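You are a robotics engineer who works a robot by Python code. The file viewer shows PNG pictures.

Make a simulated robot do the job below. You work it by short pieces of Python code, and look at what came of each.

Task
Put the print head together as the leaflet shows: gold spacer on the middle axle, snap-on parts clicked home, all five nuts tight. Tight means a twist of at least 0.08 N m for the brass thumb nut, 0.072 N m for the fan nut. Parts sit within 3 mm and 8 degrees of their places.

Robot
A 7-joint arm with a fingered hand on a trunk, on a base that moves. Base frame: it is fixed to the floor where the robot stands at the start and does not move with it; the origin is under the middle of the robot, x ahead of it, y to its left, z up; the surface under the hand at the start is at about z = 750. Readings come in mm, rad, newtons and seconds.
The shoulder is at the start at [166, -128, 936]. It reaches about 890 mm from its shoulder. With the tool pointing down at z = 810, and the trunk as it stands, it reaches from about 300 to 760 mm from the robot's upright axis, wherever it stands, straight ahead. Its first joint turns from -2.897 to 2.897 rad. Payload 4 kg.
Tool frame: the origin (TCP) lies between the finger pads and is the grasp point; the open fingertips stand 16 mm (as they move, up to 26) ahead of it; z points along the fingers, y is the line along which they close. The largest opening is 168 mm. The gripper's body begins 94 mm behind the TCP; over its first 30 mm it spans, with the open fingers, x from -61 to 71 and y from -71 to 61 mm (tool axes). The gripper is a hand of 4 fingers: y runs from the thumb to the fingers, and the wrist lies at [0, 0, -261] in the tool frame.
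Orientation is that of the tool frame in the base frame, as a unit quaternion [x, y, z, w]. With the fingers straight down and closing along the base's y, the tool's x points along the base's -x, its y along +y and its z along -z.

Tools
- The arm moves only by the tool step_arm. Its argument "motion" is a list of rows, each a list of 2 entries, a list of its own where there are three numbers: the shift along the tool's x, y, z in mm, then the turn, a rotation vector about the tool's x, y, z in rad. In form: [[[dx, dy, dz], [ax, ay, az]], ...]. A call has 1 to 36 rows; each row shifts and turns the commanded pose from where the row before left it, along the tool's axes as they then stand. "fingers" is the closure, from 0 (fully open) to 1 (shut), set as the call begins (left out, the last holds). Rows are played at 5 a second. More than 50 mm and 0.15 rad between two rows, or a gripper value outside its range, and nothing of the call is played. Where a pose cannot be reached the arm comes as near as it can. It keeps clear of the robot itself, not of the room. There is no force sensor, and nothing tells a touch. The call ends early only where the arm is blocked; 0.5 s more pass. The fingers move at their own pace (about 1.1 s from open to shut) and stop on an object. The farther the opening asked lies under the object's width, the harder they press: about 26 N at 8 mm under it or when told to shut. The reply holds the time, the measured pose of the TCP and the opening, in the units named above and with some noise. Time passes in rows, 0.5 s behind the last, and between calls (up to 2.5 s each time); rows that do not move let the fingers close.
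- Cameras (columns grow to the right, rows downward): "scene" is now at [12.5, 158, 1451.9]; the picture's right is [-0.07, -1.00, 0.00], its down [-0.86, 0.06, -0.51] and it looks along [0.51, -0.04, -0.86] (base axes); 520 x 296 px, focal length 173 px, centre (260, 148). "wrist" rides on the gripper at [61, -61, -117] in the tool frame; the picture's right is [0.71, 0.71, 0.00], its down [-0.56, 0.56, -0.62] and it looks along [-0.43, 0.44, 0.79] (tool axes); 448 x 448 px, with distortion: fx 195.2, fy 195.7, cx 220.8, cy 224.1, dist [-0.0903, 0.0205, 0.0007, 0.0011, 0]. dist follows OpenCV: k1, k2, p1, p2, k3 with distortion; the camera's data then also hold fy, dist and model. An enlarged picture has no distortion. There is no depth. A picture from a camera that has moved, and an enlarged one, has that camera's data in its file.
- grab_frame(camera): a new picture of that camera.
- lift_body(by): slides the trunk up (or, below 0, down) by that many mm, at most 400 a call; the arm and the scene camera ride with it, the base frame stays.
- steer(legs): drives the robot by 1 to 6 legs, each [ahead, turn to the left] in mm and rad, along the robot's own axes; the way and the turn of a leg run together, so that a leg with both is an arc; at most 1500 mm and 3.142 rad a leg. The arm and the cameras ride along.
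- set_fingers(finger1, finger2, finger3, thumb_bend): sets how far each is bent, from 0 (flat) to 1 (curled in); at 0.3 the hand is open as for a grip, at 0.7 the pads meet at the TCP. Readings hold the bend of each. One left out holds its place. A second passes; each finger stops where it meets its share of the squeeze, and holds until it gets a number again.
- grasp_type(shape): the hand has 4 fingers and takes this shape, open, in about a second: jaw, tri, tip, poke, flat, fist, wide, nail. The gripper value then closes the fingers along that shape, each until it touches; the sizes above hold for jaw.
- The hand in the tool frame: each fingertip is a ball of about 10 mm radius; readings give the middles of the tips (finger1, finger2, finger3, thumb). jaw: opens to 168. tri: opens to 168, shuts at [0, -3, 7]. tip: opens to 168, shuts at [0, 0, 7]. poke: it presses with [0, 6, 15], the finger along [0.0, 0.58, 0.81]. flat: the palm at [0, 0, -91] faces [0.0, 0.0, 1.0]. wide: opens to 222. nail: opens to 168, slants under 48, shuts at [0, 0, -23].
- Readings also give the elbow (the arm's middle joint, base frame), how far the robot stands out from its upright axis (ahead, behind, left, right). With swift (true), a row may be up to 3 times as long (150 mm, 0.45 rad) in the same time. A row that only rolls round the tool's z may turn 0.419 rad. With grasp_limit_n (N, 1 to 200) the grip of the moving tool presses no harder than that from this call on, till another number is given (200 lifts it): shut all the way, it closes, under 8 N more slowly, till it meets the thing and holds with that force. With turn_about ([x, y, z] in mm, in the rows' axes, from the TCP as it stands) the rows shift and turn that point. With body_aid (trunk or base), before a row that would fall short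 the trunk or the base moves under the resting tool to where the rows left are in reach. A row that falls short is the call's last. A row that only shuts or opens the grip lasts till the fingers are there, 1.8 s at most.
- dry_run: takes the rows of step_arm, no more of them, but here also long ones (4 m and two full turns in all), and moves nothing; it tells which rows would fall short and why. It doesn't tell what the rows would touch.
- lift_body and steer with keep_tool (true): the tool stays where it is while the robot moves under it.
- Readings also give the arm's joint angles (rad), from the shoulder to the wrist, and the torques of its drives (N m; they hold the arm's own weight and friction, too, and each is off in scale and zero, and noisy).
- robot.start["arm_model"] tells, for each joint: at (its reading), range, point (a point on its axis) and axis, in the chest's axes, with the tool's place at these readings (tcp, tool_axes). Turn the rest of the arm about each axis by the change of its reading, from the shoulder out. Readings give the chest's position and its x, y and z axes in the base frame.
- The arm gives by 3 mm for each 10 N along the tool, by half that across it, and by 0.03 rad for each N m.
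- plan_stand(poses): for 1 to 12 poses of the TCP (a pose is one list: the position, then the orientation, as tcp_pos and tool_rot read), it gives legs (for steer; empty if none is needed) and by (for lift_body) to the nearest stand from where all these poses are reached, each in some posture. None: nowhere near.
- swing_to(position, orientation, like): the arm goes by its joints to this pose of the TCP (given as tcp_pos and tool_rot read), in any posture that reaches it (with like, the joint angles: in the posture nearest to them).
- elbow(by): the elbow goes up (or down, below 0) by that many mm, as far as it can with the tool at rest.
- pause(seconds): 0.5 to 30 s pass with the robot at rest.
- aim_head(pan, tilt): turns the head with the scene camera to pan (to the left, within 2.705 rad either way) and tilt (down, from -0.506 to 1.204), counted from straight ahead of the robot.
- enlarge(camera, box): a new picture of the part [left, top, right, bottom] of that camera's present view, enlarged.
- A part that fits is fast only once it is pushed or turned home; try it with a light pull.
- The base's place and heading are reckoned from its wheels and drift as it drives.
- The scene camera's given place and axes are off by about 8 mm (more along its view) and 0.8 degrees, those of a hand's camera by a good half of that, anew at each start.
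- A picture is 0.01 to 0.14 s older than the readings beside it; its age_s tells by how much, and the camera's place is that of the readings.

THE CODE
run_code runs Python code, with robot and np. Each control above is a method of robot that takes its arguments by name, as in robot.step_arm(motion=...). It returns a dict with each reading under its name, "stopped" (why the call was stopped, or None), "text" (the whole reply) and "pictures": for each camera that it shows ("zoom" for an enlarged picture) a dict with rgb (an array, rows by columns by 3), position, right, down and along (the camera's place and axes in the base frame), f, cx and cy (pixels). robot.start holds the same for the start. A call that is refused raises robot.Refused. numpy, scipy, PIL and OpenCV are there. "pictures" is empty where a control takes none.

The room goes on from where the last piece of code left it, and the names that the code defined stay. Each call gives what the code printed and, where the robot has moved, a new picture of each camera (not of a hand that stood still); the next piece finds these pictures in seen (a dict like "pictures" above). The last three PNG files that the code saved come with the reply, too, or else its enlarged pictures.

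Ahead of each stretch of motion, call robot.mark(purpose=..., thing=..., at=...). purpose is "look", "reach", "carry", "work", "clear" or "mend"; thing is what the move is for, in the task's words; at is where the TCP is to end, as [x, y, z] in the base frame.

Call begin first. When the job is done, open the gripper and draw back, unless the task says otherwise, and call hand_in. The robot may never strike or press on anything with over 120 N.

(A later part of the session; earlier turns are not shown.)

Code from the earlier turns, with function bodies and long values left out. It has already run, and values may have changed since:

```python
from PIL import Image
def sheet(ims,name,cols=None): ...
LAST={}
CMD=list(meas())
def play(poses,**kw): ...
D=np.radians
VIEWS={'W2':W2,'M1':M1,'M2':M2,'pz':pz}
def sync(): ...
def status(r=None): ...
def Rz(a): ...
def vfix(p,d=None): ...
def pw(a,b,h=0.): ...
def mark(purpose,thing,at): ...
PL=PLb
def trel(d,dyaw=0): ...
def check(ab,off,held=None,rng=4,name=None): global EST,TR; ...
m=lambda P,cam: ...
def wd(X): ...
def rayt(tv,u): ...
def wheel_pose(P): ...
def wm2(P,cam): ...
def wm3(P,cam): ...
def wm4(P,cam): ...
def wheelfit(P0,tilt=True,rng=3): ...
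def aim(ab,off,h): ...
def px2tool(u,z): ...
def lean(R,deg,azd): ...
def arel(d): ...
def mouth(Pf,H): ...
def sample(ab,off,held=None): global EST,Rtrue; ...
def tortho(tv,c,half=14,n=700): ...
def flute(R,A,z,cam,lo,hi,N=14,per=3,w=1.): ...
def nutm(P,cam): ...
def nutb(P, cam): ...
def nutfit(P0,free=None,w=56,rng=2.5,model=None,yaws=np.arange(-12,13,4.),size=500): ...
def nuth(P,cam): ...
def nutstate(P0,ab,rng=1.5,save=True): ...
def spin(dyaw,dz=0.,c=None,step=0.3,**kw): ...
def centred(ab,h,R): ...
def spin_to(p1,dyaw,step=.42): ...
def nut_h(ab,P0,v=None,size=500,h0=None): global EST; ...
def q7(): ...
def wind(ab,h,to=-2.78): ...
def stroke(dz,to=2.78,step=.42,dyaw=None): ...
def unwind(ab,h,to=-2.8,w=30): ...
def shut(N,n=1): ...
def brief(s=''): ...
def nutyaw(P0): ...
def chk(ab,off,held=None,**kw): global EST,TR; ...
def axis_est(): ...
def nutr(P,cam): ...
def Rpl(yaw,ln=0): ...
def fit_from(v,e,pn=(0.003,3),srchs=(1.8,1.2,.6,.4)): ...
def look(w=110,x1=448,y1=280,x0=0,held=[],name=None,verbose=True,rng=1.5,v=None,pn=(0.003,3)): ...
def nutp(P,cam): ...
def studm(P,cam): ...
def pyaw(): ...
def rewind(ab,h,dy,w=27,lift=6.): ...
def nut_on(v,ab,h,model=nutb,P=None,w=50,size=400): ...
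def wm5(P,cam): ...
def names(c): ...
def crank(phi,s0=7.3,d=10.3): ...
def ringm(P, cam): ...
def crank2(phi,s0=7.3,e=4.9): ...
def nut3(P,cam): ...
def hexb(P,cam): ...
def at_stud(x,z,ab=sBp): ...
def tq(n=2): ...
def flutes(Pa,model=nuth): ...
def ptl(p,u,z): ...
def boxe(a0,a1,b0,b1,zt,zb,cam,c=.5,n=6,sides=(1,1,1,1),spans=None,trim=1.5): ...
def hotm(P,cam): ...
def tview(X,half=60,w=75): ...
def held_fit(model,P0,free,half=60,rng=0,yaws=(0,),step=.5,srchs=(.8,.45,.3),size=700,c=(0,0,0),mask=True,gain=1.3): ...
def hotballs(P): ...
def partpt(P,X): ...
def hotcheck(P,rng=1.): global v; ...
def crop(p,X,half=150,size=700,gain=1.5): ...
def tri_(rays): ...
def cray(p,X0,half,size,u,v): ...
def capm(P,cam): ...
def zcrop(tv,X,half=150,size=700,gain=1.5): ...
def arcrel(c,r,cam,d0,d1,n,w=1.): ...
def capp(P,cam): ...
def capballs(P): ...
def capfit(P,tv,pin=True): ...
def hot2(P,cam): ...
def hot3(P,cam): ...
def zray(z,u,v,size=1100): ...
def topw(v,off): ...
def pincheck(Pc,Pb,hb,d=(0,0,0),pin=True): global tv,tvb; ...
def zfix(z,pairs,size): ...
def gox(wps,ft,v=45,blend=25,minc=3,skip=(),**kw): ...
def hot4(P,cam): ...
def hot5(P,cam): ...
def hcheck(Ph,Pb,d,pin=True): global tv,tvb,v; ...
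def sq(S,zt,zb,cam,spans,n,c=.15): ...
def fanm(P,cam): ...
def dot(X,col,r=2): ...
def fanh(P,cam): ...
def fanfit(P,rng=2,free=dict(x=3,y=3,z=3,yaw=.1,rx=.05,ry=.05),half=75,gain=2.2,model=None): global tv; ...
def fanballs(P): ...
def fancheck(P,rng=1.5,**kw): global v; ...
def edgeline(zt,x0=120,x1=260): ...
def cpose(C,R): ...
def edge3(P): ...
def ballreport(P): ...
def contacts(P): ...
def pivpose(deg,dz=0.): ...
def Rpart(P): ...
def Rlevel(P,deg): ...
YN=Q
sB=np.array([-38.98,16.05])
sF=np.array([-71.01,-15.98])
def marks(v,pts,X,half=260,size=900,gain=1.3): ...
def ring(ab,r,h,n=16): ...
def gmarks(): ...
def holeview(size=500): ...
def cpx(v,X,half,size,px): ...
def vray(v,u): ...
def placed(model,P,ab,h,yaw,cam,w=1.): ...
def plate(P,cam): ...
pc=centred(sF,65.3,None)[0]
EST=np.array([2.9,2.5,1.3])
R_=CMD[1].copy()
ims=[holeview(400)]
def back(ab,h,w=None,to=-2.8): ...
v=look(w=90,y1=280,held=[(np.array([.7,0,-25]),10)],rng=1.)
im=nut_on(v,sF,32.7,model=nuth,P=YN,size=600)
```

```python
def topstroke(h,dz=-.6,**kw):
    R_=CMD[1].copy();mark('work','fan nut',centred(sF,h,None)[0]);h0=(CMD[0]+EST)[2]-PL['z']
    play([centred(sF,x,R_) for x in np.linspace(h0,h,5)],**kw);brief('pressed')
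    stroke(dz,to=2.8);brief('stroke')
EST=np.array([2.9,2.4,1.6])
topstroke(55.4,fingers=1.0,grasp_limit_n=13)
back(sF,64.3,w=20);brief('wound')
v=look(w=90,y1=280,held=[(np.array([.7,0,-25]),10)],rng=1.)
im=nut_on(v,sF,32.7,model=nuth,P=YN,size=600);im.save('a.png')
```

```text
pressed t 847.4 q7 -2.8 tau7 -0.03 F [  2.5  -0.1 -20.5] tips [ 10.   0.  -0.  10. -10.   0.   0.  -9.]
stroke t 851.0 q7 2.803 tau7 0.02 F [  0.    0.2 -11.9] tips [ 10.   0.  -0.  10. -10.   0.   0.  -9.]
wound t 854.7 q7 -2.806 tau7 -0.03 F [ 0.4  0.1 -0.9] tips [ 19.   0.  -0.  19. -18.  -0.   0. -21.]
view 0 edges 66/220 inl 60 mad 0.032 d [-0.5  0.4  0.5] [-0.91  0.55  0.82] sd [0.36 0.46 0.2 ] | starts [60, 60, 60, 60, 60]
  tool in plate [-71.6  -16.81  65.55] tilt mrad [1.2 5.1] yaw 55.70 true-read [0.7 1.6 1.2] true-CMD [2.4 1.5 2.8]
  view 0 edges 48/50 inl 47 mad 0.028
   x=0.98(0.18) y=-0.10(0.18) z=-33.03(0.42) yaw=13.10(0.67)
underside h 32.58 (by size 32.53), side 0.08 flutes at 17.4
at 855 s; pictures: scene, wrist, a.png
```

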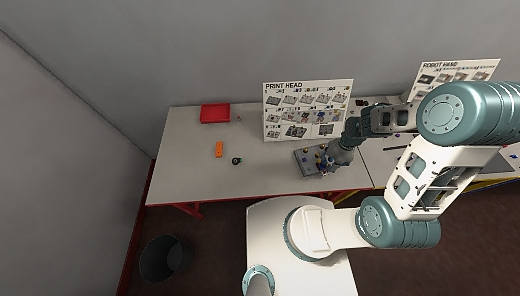

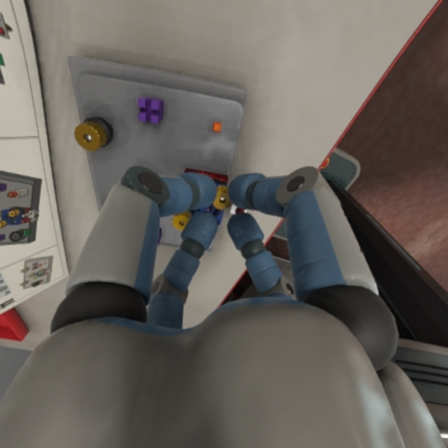

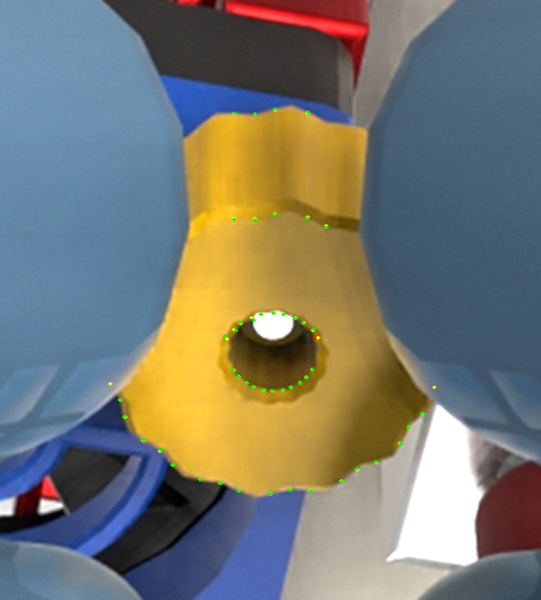

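```python
EST=np.array([2.9,2.45,1.9])
for k in range(3):
    h=55.2-.62*k
    topstroke(h,**(dict(fingers=1.0,grasp_limit_n=13) if k==0 else {}))
    if LAST['joint torques'][6]>.08: break
    back(sF,h+8.,w=20 if k==2 else None);brief('wound')
v=look(w=90,y1=280,held=[(np.array([.7,0,-25]),10)],rng=1.)
im=nut_on(v,sF,30.8,model=nuth,P=YN,size=600);im.save('a.png')
```

```text
pressed t 856.5 q7 -2.803 tau7 -0.09 F [  1.9  -0.3 -18.5] tips [10. -0.  0. 10. -9. -0. -0. -9.]
stroke t 859.9 q7 2.794 tau7 -0.04 F [  1.1   0.  -12.7] tips [10. -0.  0. 10. -9. -0. -0. -9.]
wound t 863.4 q7 -2.796 tau7 0.02 F [ 0.3 -0.4 -0.9] tips [10. -0.  0. 10. -9. -0. -0. -9.]
pressed t 864.9 q7 -2.791 tau7 -0.09 F [  1.2  -0.  -15.4] tips [10. -0.  0. 10. -9. -0. -0. -9.]
stroke t 868.4 q7 2.787 tau7 0.02 F [  2.4  -0.8 -13.4] tips [10. -0.  0. 10. -9. -0. -0. -9.]
wound t 872.1 q7 -2.794 tau7 -0.05 F [ 0.1 -0.3 -1.7] tips [10. -0.  0. 10. -9. -0. -0. -9.]
pressed t 873.2 q7 -2.791 tau7 -0.04 F [  1.6  -0.3 -15.1] tips [10. -0.  0. 10. -9. -0. -0. -9.]
stroke t 876.6 q7 2.794 tau7 -0.04 F [  1.3   0.1 -13.6] tips [10. -0.  0. 10. -9. -0. -0. -9.]
wound t 880.2 q7 -2.803 tau7 -0.01 F [ 0.2  0.  -1.2] tips [ 19.   0.   0.  19. -18.  -0.   0. -19.]
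view 0 edges 62/220 inl 60 mad 0.022 d [-0.7  1.8 -1.5] [-0.31  0.68  0.24] sd [0.4  0.46 0.32] | starts [60, 60, 60, 60, 60]
  tool in plate [-71.85 -17.11  64.89] tilt mrad [0.8 5.8] yaw 55.48 true-read [-0.6  0.3  0.2] true-CMD [2.1 1.3 4.8]
  view 0 edges 48/50 inl 46 mad 0.027
   x=1.33(0.18) y=-0.11(0.19) z=-34.20(0.43) yaw=12.88(0.67)
underside h 30.79 (by size 30.70), side 0.04 flutes at 16.9
at 880 s; pictures: scene, wrist, a.png
```

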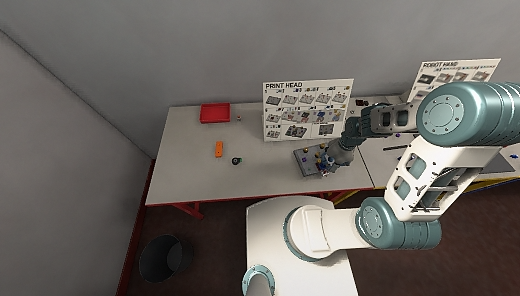

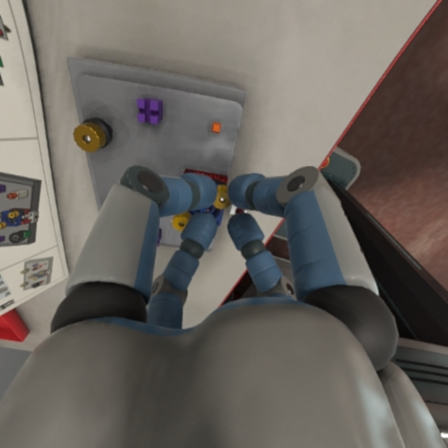

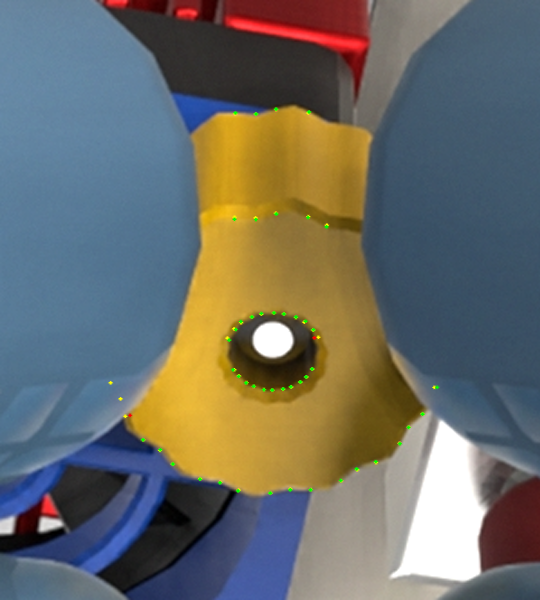

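```python
R_=CMD[1].copy();h=53.0;mark('work','fan nut',centred(sF,h,None)[0]);h0=(CMD[0]+EST)[2]-PL['z']
play([centred(sF,x,R_) for x in np.linspace(h0,h,5)],fingers=1.0,grasp_limit_n=13);brief('pressed')
stroke(-.6,dyaw=-270);brief('stroke');tq(2)
```

```text
pressed t 882.3 q7 -2.798 tau7 0.02 F [  1.1  -0.5 -14.5] tips [10.  0.  0. 11. -9. -0.  0. -9.]
stroke t 885.3 q7 1.913 tau7 0.04 F [  2.5   1.9 -16.2] tips [ 10.   0.   0.  11.  -9.  -0.   0. -10.]
tau7 [0.04, -0.01, 0.0] 0.01
at 886 s; pictures: scene, wrist
```

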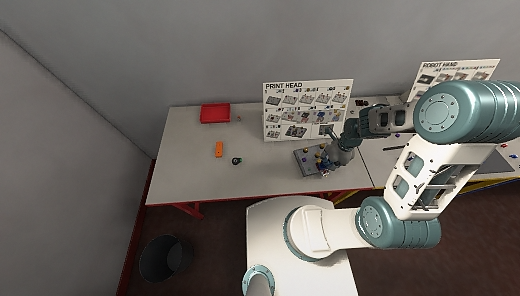

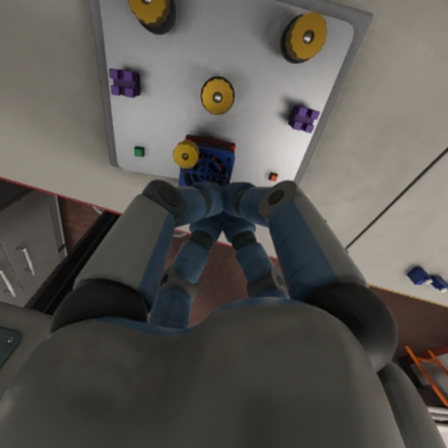

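```python
p0,R0_=CMD[0].copy(),CMD[1].copy()
seq=[(-1.7,-1),(-3.4,-3),(-4.8,-7),(-4.9,-14),(-4.9,-22),(-4.9,-30),(-4.9,-38),(-4.9,-45),(-4.9,-50)]
mark('work','fan nut',p0+[0,0,-4.9])
play([(p0+[0,0,z],Rz(D(a))@R0_) for z,a in seq]);brief('twist');tq(3)
```

```text
twist t 888.4 q7 2.782 tau7 0.0 F [  4.5  -0.2 -28. ] tips [10.  0.  0. 11. -9. -0. -0. -9.]
tau7 [0.0, 0.06, 0.04, 0.02] 0.03
at 890 s; pictures: scene, wrist
```

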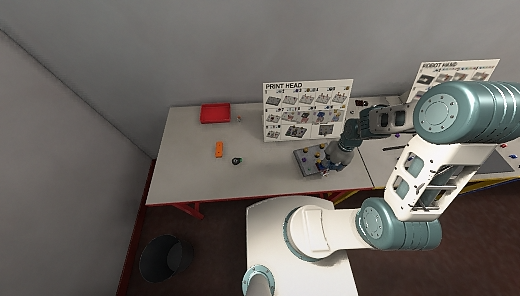

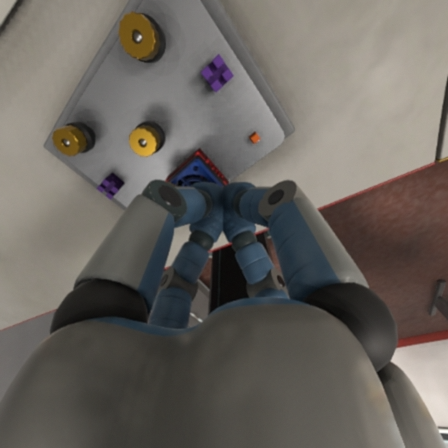

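```python
p0=CMD[0].copy();mark('work','fan nut',centred(sF,61,None)[0])
play([(p0+[0,0,z],CMD[1].copy()) for z in (5,10,14)])
back(sF,61.5,w=20,to=0.6);brief('wound');print(pyaw())
TR=np.array([1.,1.8,.3])
v=look(w=90,y1=280,held=[(np.array([.7,0,-25]),10)],rng=1.)
im=nut_on(v,sF,30.2,model=nuth,P=YN,size=600);im.save('a.png')
```

```text
wound t 893.6 q7 0.604 tau7 -0.08 F [-0.  -0.   0.2] tips [ 19.  -1.   0.  20. -20.   0.   1. -20.]
-139.4130035902814
view 0 edges 134/218 inl 131 mad 0.055 d [ 2.8 -3.7 -2.2] [ 1.3  -1.19 -2.07] sd [0.12 0.16 0.19] | starts [131, 131, 130, 98, 99]
  tool in plate [-71.24 -15.44  64.99] tilt mrad [-1.4  4.8] yaw -139.57 true-read [1.5 2.7 1.1] true-CMD [2.6 3.  5.4]
  view 0 edges 47/49 inl 46 mad 0.035
   x=0.19(0.19) y=0.57(0.19) z=-34.71(0.44) yaw=-10.21(0.68)
underside h 30.10 (by size 30.28), side 0.05 flutes at 4.5
at 894 s; pictures: scene, wrist, a.png
```

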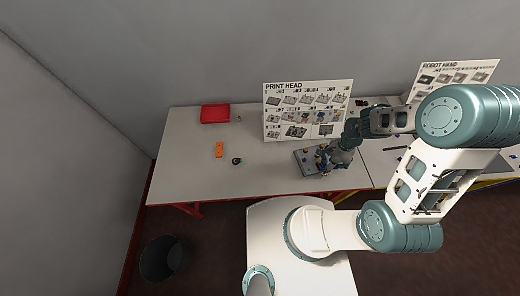

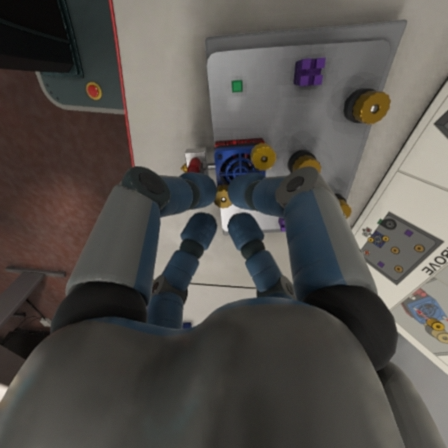

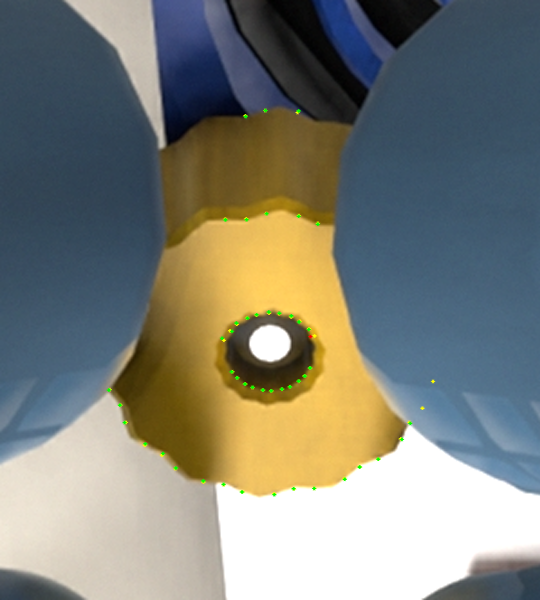

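```python
EST=np.array([2.2,2.6,5.3]);tau0=np.array(LAST['joint torques'])
R_=CMD[1].copy();h=50.3;mark('work','fan nut',centred(sF,h,None)[0]);h0=(CMD[0]+EST)[2]-PL['z']
play([centred(sF,x,R_) for x in [h0-.5,h0-1.5,h0-4,57.5,54,51.5,h]],fingers=1.0,grasp_limit_n=13);brief('pressed');TW=0
for k in range(3):
    stroke(-.06,dyaw=-30,step=.14);TW+=30;brief('twist');m_=tq(2)
    if m_>.085: break
print(TW)
```

```text
pressed t 895.8 q7 0.602 tau7 -0.02 F [  3.7   0.2 -33.4] tips [ 10.  -0.  -1.   9.  -9.  -0.  -1. -10.]
twist t 897.3 q7 1.117 tau7 0.05 F [  3.2  -0.1 -28.9] tips [10. -0. -1.  9. -9. -0.  0. -8.]
tau7 [0.05, 0.02, 0.07] 0.047
twist t 899.8 q7 1.641 tau7 0.06 F [  3.5   0.1 -30.1] tips [10. -0. -1.  9. -9. -0. -0. -9.]
tau7 [0.06, 0.03, 0.07] 0.053
twist t 902.3 q7 2.161 tau7 0.11 F [  5.2  -1.  -31.7] tips [10. -0. -1.  9. -9. -0.  0. -8.]
tau7 [0.11, 0.09, 0.09] 0.097
90
at 903 s; pictures: scene, wrist
```

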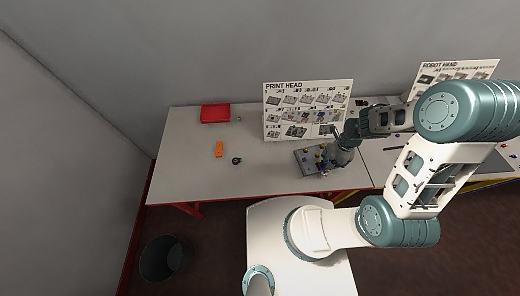

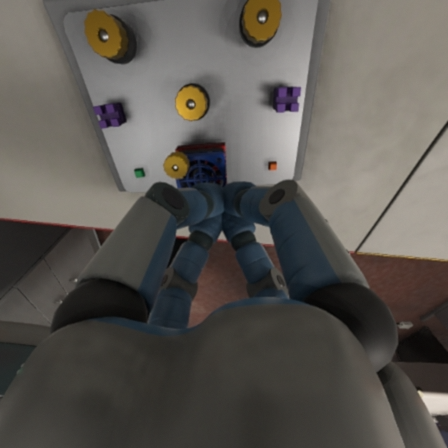

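```python
p0=CMD[0].copy();mark('clear','fan nut',p0+[0,0,32])
play([(p0+[0,0,z],CMD[1].copy()) for z in (5,11,16)])
play([(p0+[0,0,z],CMD[1].copy()) for z in (21,27,32)],fingers=1-40/168,grasp_limit_n=200);status()
TR=np.array([.8,1.8,.3])
v=look(w=75,y1=280,held=[],rng=1.,name='n5')
im=nut_on(v,sF,30.1,model=nutb,P=YN,size=600);im2=nut_on(v,sB,30.1,model=nutb,P=YN,size=600)
sheet([im,im2,marks(vfix(v),gmarks(),pw(-62,0,30),half=330)],'a.png',3)
Image.open('leaf.png').save('b.png')
```

```text
t 905.4 tcp [ 430.5 -160.3  854.4] err [2.1 0.3 3.7] roterr mrad [ 0. -4.  3.] yaw 133.9 w 38.8
   q [1.56, -1.499, 0.257, 2.372, 0.0, 0.508, 2.171] tau [-0.09, -0.1, -8.83, -3.54, -0.1, -0.1, -0.06] cz 1103.6 tips [0.9, 29.0, 7.1] [0.4, -29.0, 7.4]
view 0 edges 141/218 inl 132 mad 0.063 d [-4.3 -1.6 -2.3] [-1.29 -1.91 -1.6 ] sd [0.15 0.16 0.14] | starts [128, 128, 73, 128, 132]
  tool in plate [-69.55 -16.78  81.47] tilt mrad [0.7 2.5] yaw 130.79 true-read [1.6 1.6 1. ] true-CMD [3.7 1.9 4.6]
  view 0 edges 70/70 inl 69 mad 0.022
   x=1.44(0.13) y=0.67(0.13) z=-51.06(0.34) yaw=2.53(0.47)
underside h 30.32 (by size 30.41), side 0.04 flutes at 4.8
  view 0 edges 55/68 inl 55 mad 0.031
   x=4.53(0.17) y=-44.42(0.04) z=-50.57(0.47) yaw=-7.38(0.55)
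underside h 30.32 (by size 31.00), side 0.14 flutes at 20.6
at 905 s; pictures: scene, wrist, b.png
```

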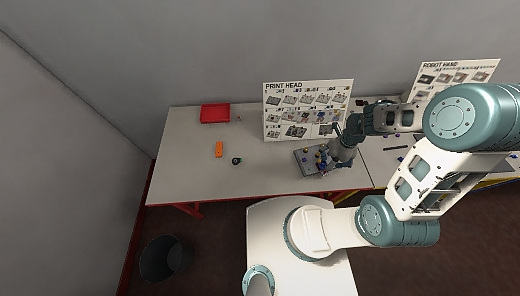

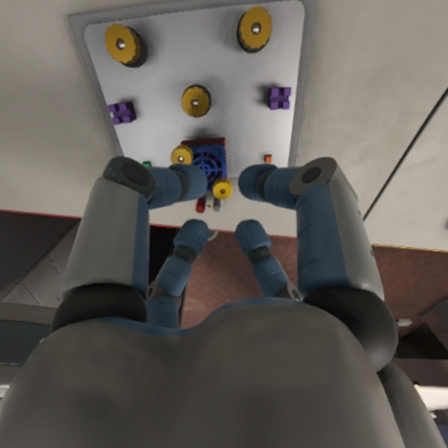

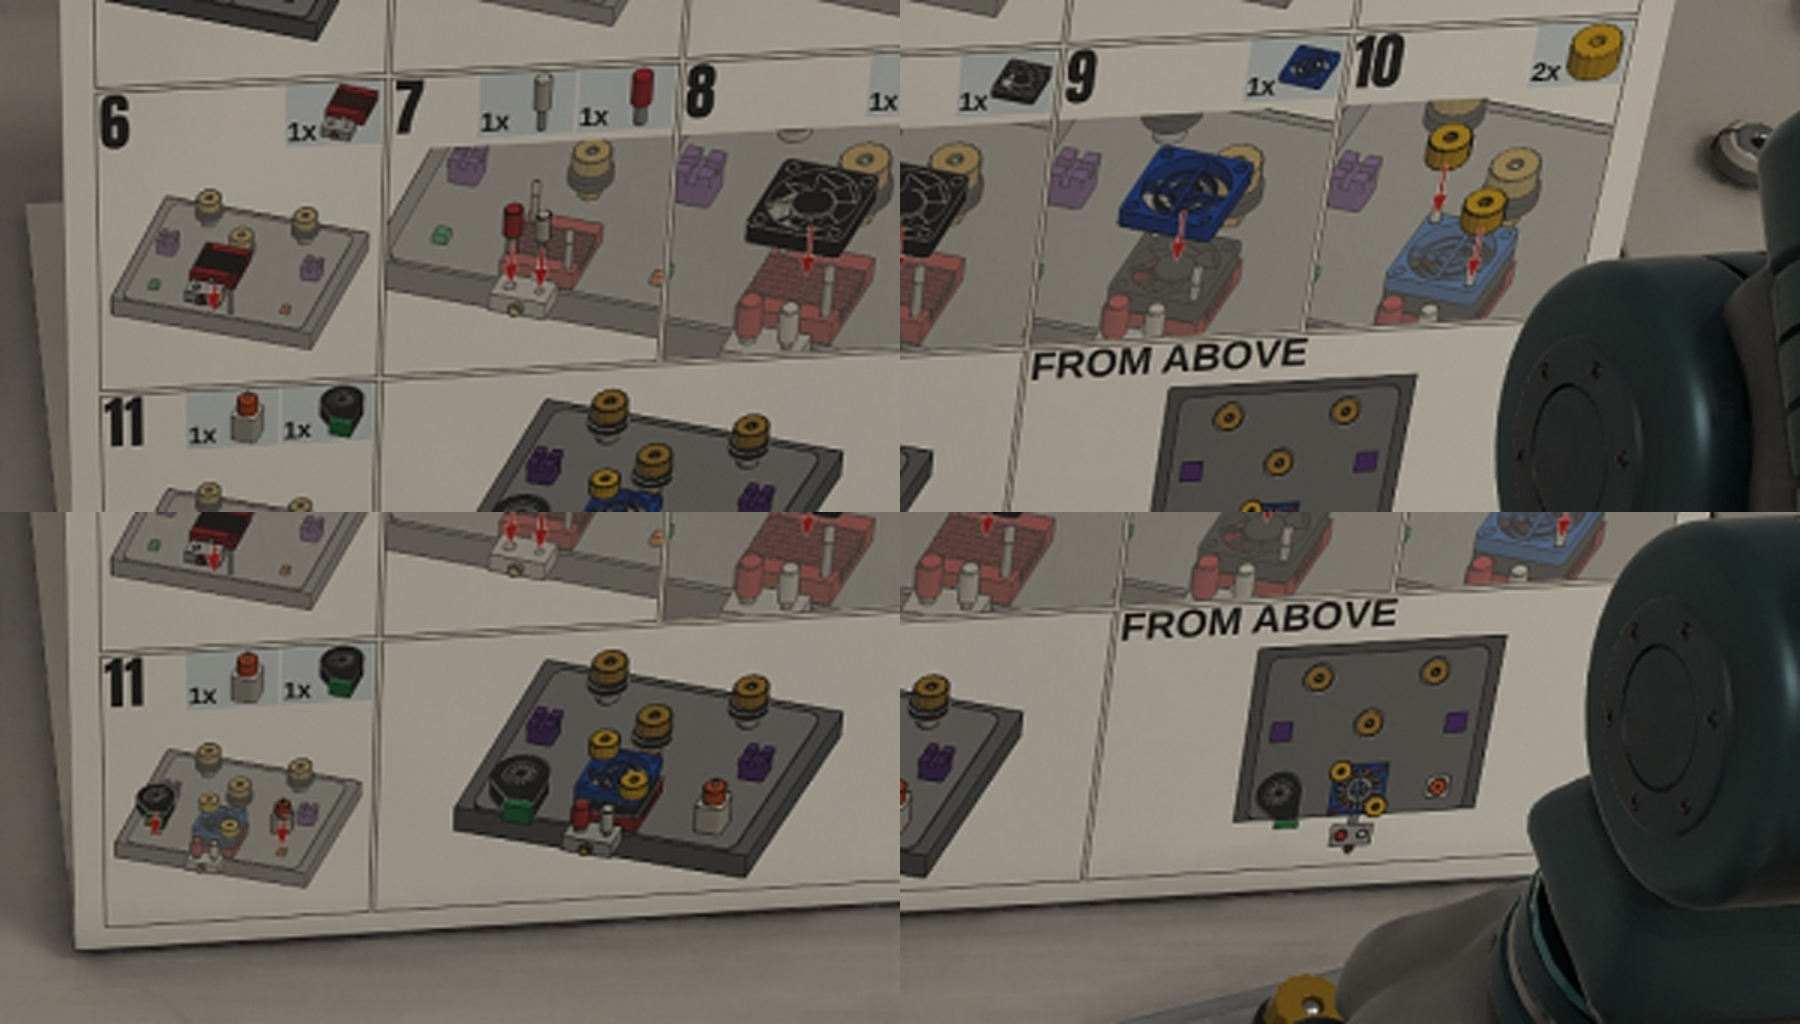

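```python
vf=vfix(VIEWS['n5']);ims=[]
for ab,yw in((sF,4.8),(sB,20.6)):
    pts=[pw(*ab,39.5)]+ring(ab,1.05,39.5,12)+ring(ab,2.75,41.15,28)
    ims.append(marks(vf,pts,pw(*ab,40.5),half=32,size=800,gain=1.6))
sheet(ims,'a.png',2);print(vf['f'])
```

```text
1160.0
at 905 s; pictures: a.png
```

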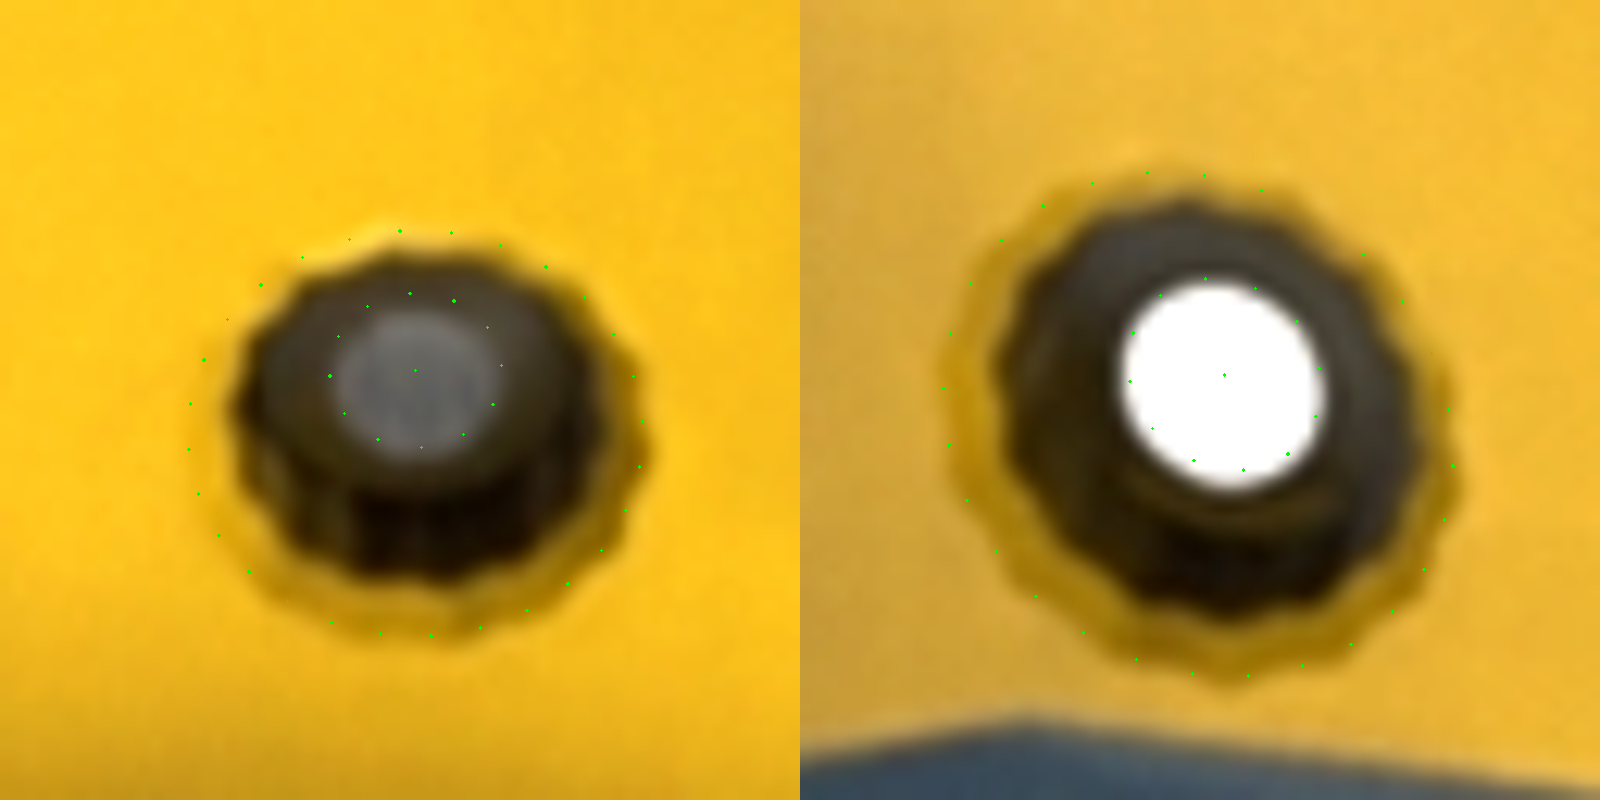

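```python
t=trel([.55,.55,0]);h_now=81.3
pA=t[0]+[0,0,-(h_now-47.8)];RA=Rz(D(-10))@CMD[1]
mark('reach','fan nut',pA)
play([(CMD[0]+(pA-CMD[0])*s+(np.r_[(pA-CMD[0])[:2],0]*(min(1,2.5*s)-s)),Rz(D(-10)*min(1,2*s))@CMD[1]) for s in (.12,.32,.55,.75,.9,1)],fingers=1-22/168,grasp_limit_n=200);brief('down')
Pa,im=nutfit(dict(YN,x=.9,y=.1,z=-17.6,yaw=D(12)),model=nuth,rng=1.5,yaws=(-3,0,3),size=600);im.save('a.png');print(LAST['fingertips'],pyaw())
```

```text
down t 907.1 q7 2.347 tau7 -0.02 F [  1.5  -0.3 -14.8] tips [ 11.  -0.  -0.  20. -22.   0.   1. -20.]
  view 0 edges 16/49 inl 14 mad 0.074
   x=-0.76(0.46) y=-1.62(0.42) z=-16.82(0.89) yaw=14.81(1.64)
[[11.2, -0.4, 0.7], [-0.4, 19.7, 6.4], [-22.3, 0.0, 6.8], [0.7, -20.5, 7.6]] 120.58699640971865
at 907 s; pictures: scene, wrist, a.png
```

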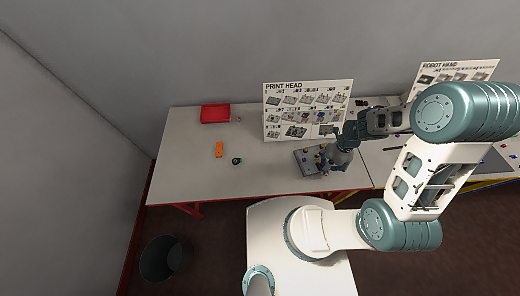

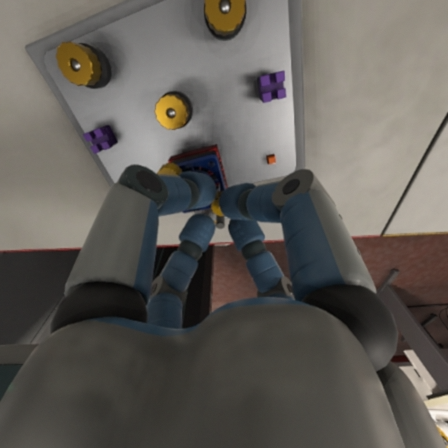

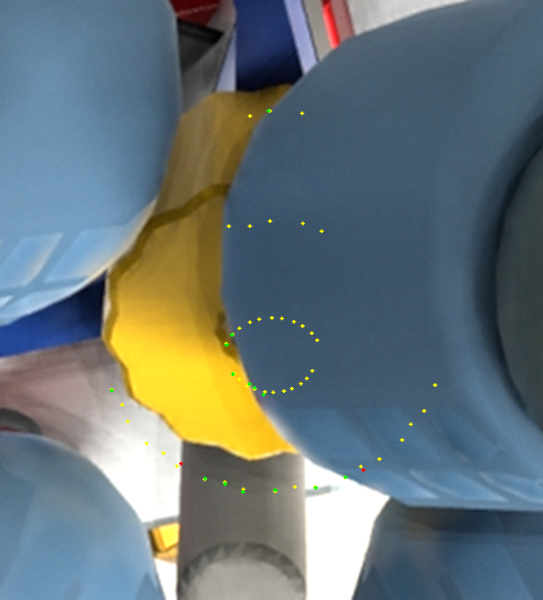

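```python
p0=CMD[0].copy();mark('mend','fan nut',p0+[0,0,13])
play([(p0+[0,0,z],CMD[1].copy()) for z in (4,9,13)]);brief('up');print(LAST['fingertips'])
Pa,im=nutfit(dict(YN,x=.9,y=.1,z=-30.6,yaw=D(12)),model=nuth,rng=3,yaws=(-3,0,3),size=600);im.save('a.png')
```

```text
up t 908.1 q7 2.346 tau7 -0.01 F [ 0.3  0.3 -1.4] tips [ 23.  -0.  -0.  20. -20.   1.   1. -20.]
[[22.8, -0.4, 6.9], [-0.4, 20.5, 6.8], [-20.1, 0.9, 5.8], [0.7, -20.5, 7.6]]
  view 0 edges 50/50 inl 49 mad 0.041
   x=0.19(0.17) y=-0.98(0.18) z=-31.60(0.41) yaw=12.60(0.66)
at 908 s; pictures: scene, wrist, a.png
```

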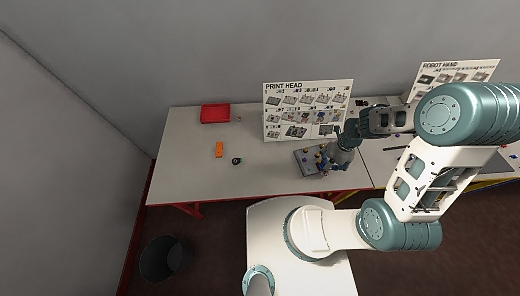

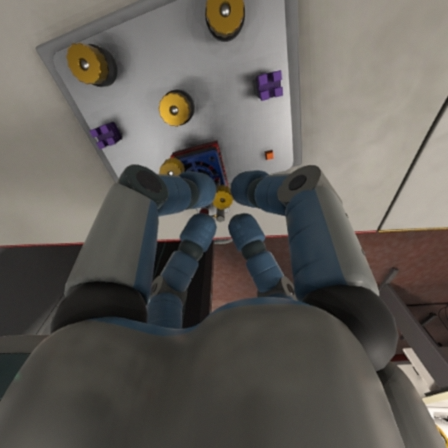

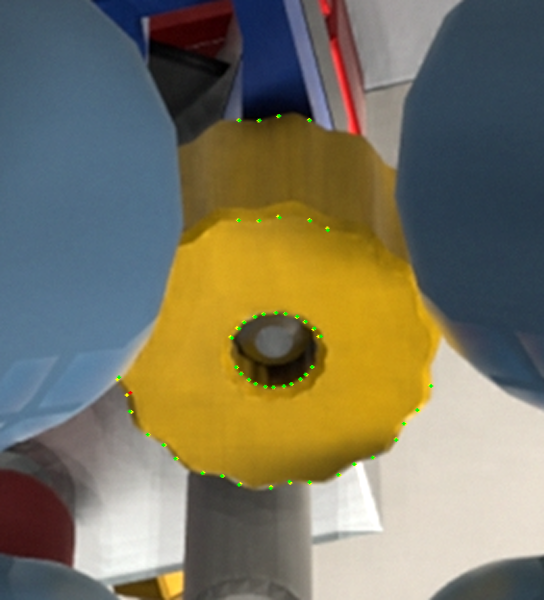

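```python
tau0=np.array(LAST['joint torques']);t=trel([-.1,-1.15,0])
mark('reach','fan nut',t[0]+[0,0,-14])
play([(t[0]+[0,0,-z],t[1]) for z in (.5,2.5,5,7.5,10,12.2,14)]);brief('down');print(LAST['fingertips'])
Pa,im=nutfit(dict(Pa,x=.3,y=.2,z=-17.6),model=nuth,rng=1.8,yaws=(-3,0,3),size=600);im.save('a.png')
```

```text
down t 909.8 q7 2.346 tau7 -0.06 F [-1.1 -0.7 -2.9] tips [ 21.   0.  -0.  20. -20.   1.  -0. -19.]
[[20.8, 0.0, 7.5], [-0.4, 20.5, 6.8], [-20.1, 0.9, 5.8], [-0.3, -19.4, 6.6]]
  view 0 edges 50/51 inl 50 mad 0.033
   x=1.09(0.18) y=0.94(0.19) z=-18.14(0.39) yaw=12.46(0.68)
at 910 s; pictures: scene, wrist, a.png
```

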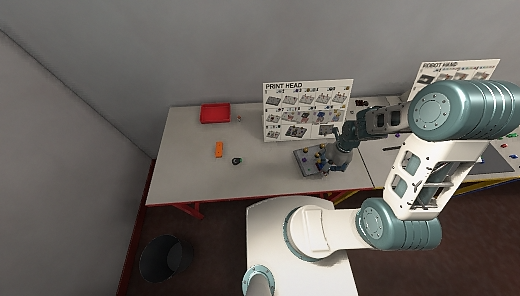

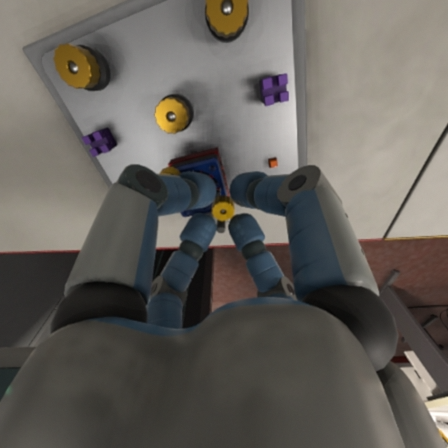

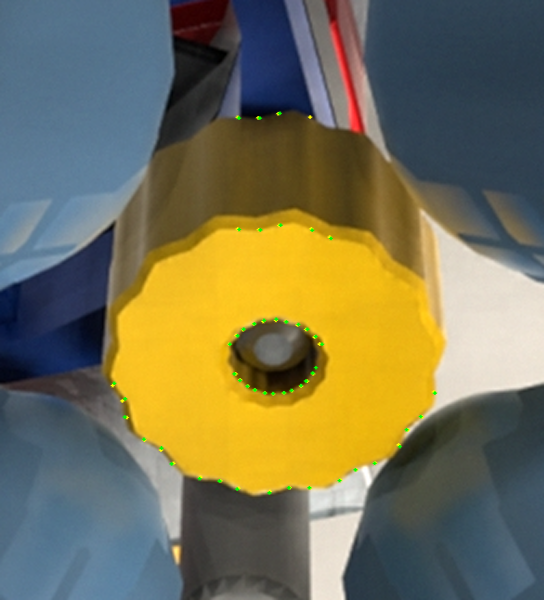

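```python
t=trel([.1,.55,-1.9]);mark('work','fan nut',t[0])
play([((CMD[0]+t[0])/2,t[1]),t,t,t,t],fingers=1.0,grasp_limit_n=11);brief('shut');print(LAST['fingertips']);ims=[holeview(500)]
stroke(0,dyaw=-24,step=.12);brief('twist');tq(5);print(LAST['fingertips']);ims.append(holeview(500));sheet(ims,'a.png',2)
```

```text
STOPPED stopped in row 5: the arm was blocked; the commanded pose is now the measured one
time_s: 912.0
tcp_pos: [431.5, -160.0, 828.7]
tool_rot: [0.883, -0.469, 0.0, 0.002]
grip_width: 6.3
shape: jaw
bend: [0.71, 0.7, 0.7, 0.69]
fingertips: [[7.9, 0.0, 4.9], [-0.1, 9.8, 5.5], [-9.9, -0.4, 4.8], [0.5, -9.3, 4.8]]
joint angles: [1.593, -1.538, 0.377, 2.337, 0.003, 0.429, 2.346]
joint torques: [0.12, -0.29, -7.98, -2.23, -0.33, -0.52, -0.09]
elbow: [283.7, -131.3, 1334.9]
joints allow a turn about the tool's z of: [0.698, -5.236]
trunk travel left (down, up): [-588.0, 2.0]
robot x, y, heading: [124.3, 65.8, -0.14]
stands out: [452.0, 255.0, 267.0, 267.0]
chest position: [123.7, 69.2, 1104.6]
chest axes: [[0.99, -0.141, 0.0005], [0.141, 0.99, -0.0001], [-0.0005, 0.0001, 1.0]]
head pan, tilt: [-0.07, 1.037]
stopped in row 5: the arm was blocked; the commanded pose is now the measured one
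shut t 912.0 q7 2.346 tau7 -0.09 F [ 1.4  0.1 -8.5] tips [  8.   0.  -0.  10. -10.  -0.   0.  -9.]
[[7.9, 0.0, 4.9], [-0.1, 9.8, 5.5], [-9.9, -0.4, 4.8], [0.5, -9.3, 4.8]]
twist t 913.6 q7 2.765 tau7 0.02 F [ 0.7  1.6 -7.2] tips [  8.   0.  -0.  10. -10.  -0.  -0.  -8.]
tau7 [0.02, -0.04, -0.01, -0.02, 0.02, 0.01] -0.003
[[7.9, 0.0, 4.9], [-0.1, 9.8, 5.5], [-9.9, -0.4, 4.8], [-0.5, -8.2, 3.8]]
at 916 s; pictures: scene, wrist, a.png
```

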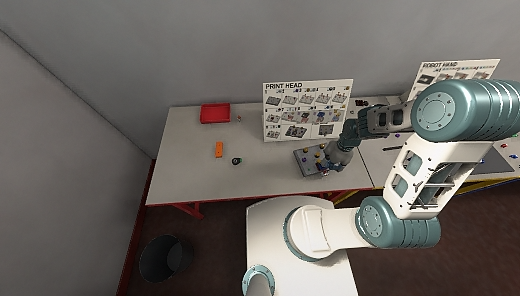

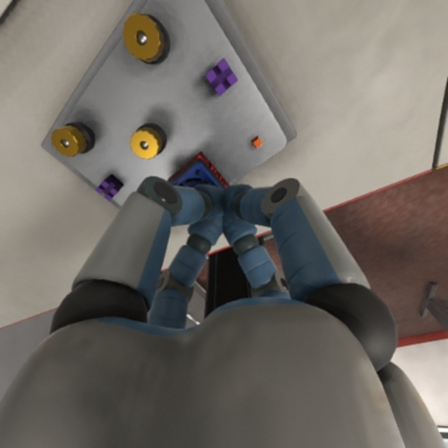

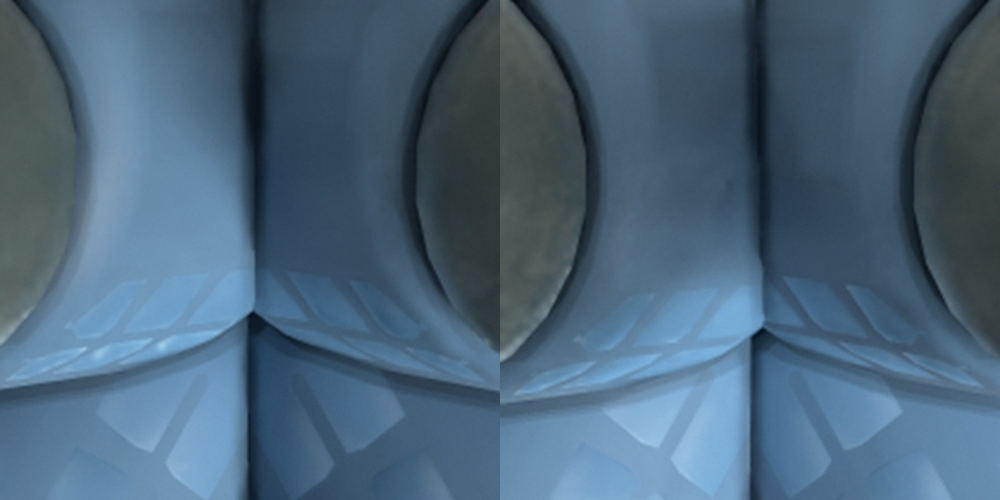

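```python
sync(); print(CMD[0]); p0=CMD[0].copy(); R0_=CMD[1].copy()
mark('work','fan nut',p0+[0,0,-9])
up=[(3,0),(6.5,4),(7,16),(7,32),(6.5,44),(3,47),(-1,47),(-5,47),(-8,47)]
r=play([(p0+[0,0,z],Rz(D(a))@R0_) for z,a in up],swift=True);brief('pressed');status()
```

```text
[ 432.7 -159.8  829.2]
pressed t 918.4 q7 1.937 tau7 -0.05 F [  2.5   0.2 -28.9] tips [ 8.  0. -0. 10. -9.  0. -0. -8.]
t 918.4 tcp [ 432.1 -159.6  830.9] err [-0.6  0.2  9.7] roterr mrad [ 1. -2.  7.] yaw 147.4 w 7.7
   q [1.588, -1.524, 0.37, 2.34, -0.005, 0.433, 1.937] tau [-0.52, -0.91, -2.36, 0.06, -0.32, -0.78, -0.05] cz 1103.7 tips [-0.1, 9.8, 5.5] [-0.5, -8.2, 3.8]
at 918 s; pictures: scene, wrist
```

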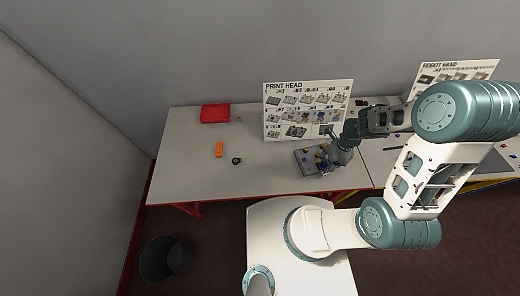

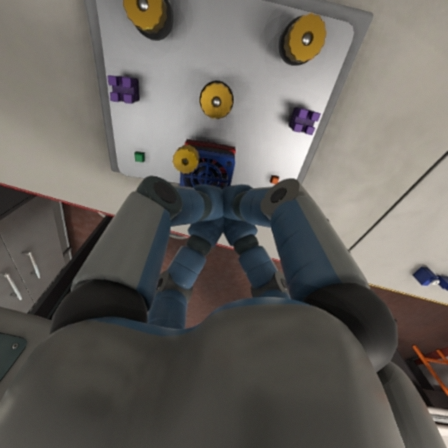

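```python
p0,R0_=CMD[0].copy(),CMD[1].copy()
seq=[(-1.5,-1),(-2.8,-5),(-3,-12),(-3,-20),(-3,-28),(-3,-36),(-3,-42),(-3,-46)]
r=play([(p0+[0,0,z],Rz(D(a))@R0_) for z,a in seq]);brief('twist');tq(4);status()
```

```text
twist t 920.4 q7 2.73 tau7 0.06 F [  2.4   4.7 -37.2] tips [ 7.  0. -1. 10. -8.  0. -0. -8.]
tau7 [0.06, 0.09, 0.08, 0.08, 0.07] 0.076
t 922.4 tcp [ 431.3 -162.   829.2] err [-1.4 -2.2 11. ] roterr mrad [ -0. -10.   8.] yaw 101.4 w 8.2
   q [1.606, -1.538, 0.382, 2.332, 0.0, 0.421, 2.731] tau [-1.71, -1.99, 0.24, 1.67, -1.9, -0.65, 0.07] cz 1104.3 tips [-0.7, 9.8, 4.2] [-0.5, -8.2, 3.8]
at 922 s; pictures: scene, wrist
```

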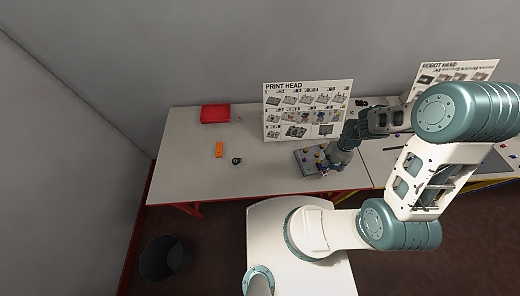

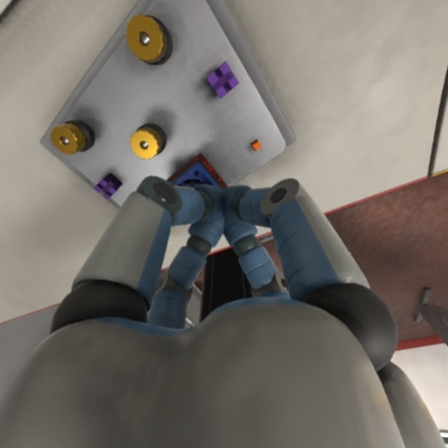

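```python
p0=CMD[0].copy();mark('clear','fan nut',p0+[0,0,36])
play([(p0+[0,0,z],CMD[1].copy()) for z in (6,13,19)])
play([(p0+[0,0,z],CMD[1].copy()) for z in (25,31,36)],fingers=1-40/168,grasp_limit_n=200);status()
TR=np.array([.5,1.6,.3])
v=look(w=75,y1=280,held=[],rng=1.,name='n6')
im=nut_on(v,sF,30.1,model=nutb,P=YN,size=500)
pr1=vfix(VIEWS['pr1']);far=vfix(VIEWS['far']);print(pr1['position'],far['position'])
sheet([im,marks(vfix(v),gmarks(),pw(-68,0,30),half=330,size=600)],'a.png',2)
sheet([crop(pr1,[831,201,768],130,700,1.5),crop(far,[831,201,768],130,700,1.5)],'b.png',2)
```

```text
t 924.6 tcp [ 431.6 -159.6  853.7] err [-1.1  0.2 -0.5] roterr mrad [ 2. -7.  4.] yaw 101.2 w 38.9
   q [1.599, -1.536, 0.288, 2.342, -0.003, 0.504, 2.744] tau [-0.27, -0.01, -9.45, -3.59, -0.06, -0.07, -0.07] cz 1105.0 tips [-0.2, 29.4, 7.3] [-0.8, -29.2, 6.8]
view 0 edges 75/220 inl 69 mad 0.026 d [-1.5 -0.7 -1.3] [-1.33 -0.95  0.48] sd [0.34 0.43 0.3 ] | starts [69, 69, 69, 69, 69]
  tool in plate [-69.09 -16.8   79.37] tilt mrad [7.  3.4] yaw 98.04 true-read [ 1.   0.9 -0.4] true-CMD [-0.1  1.1 -0.9]
  view 0 edges 67/71 inl 67 mad 0.038
   x=0.73(0.13) y=1.69(0.13) z=-48.52(0.34) yaw=8.81(0.50)
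underside h 29.98 (by size 30.84), side 0.09 flutes at 4.0
[843.303 210.234 917.693] [820.038 139.594 927.726]
at 925 s; pictures: scene, wrist, a.png, b.png
```

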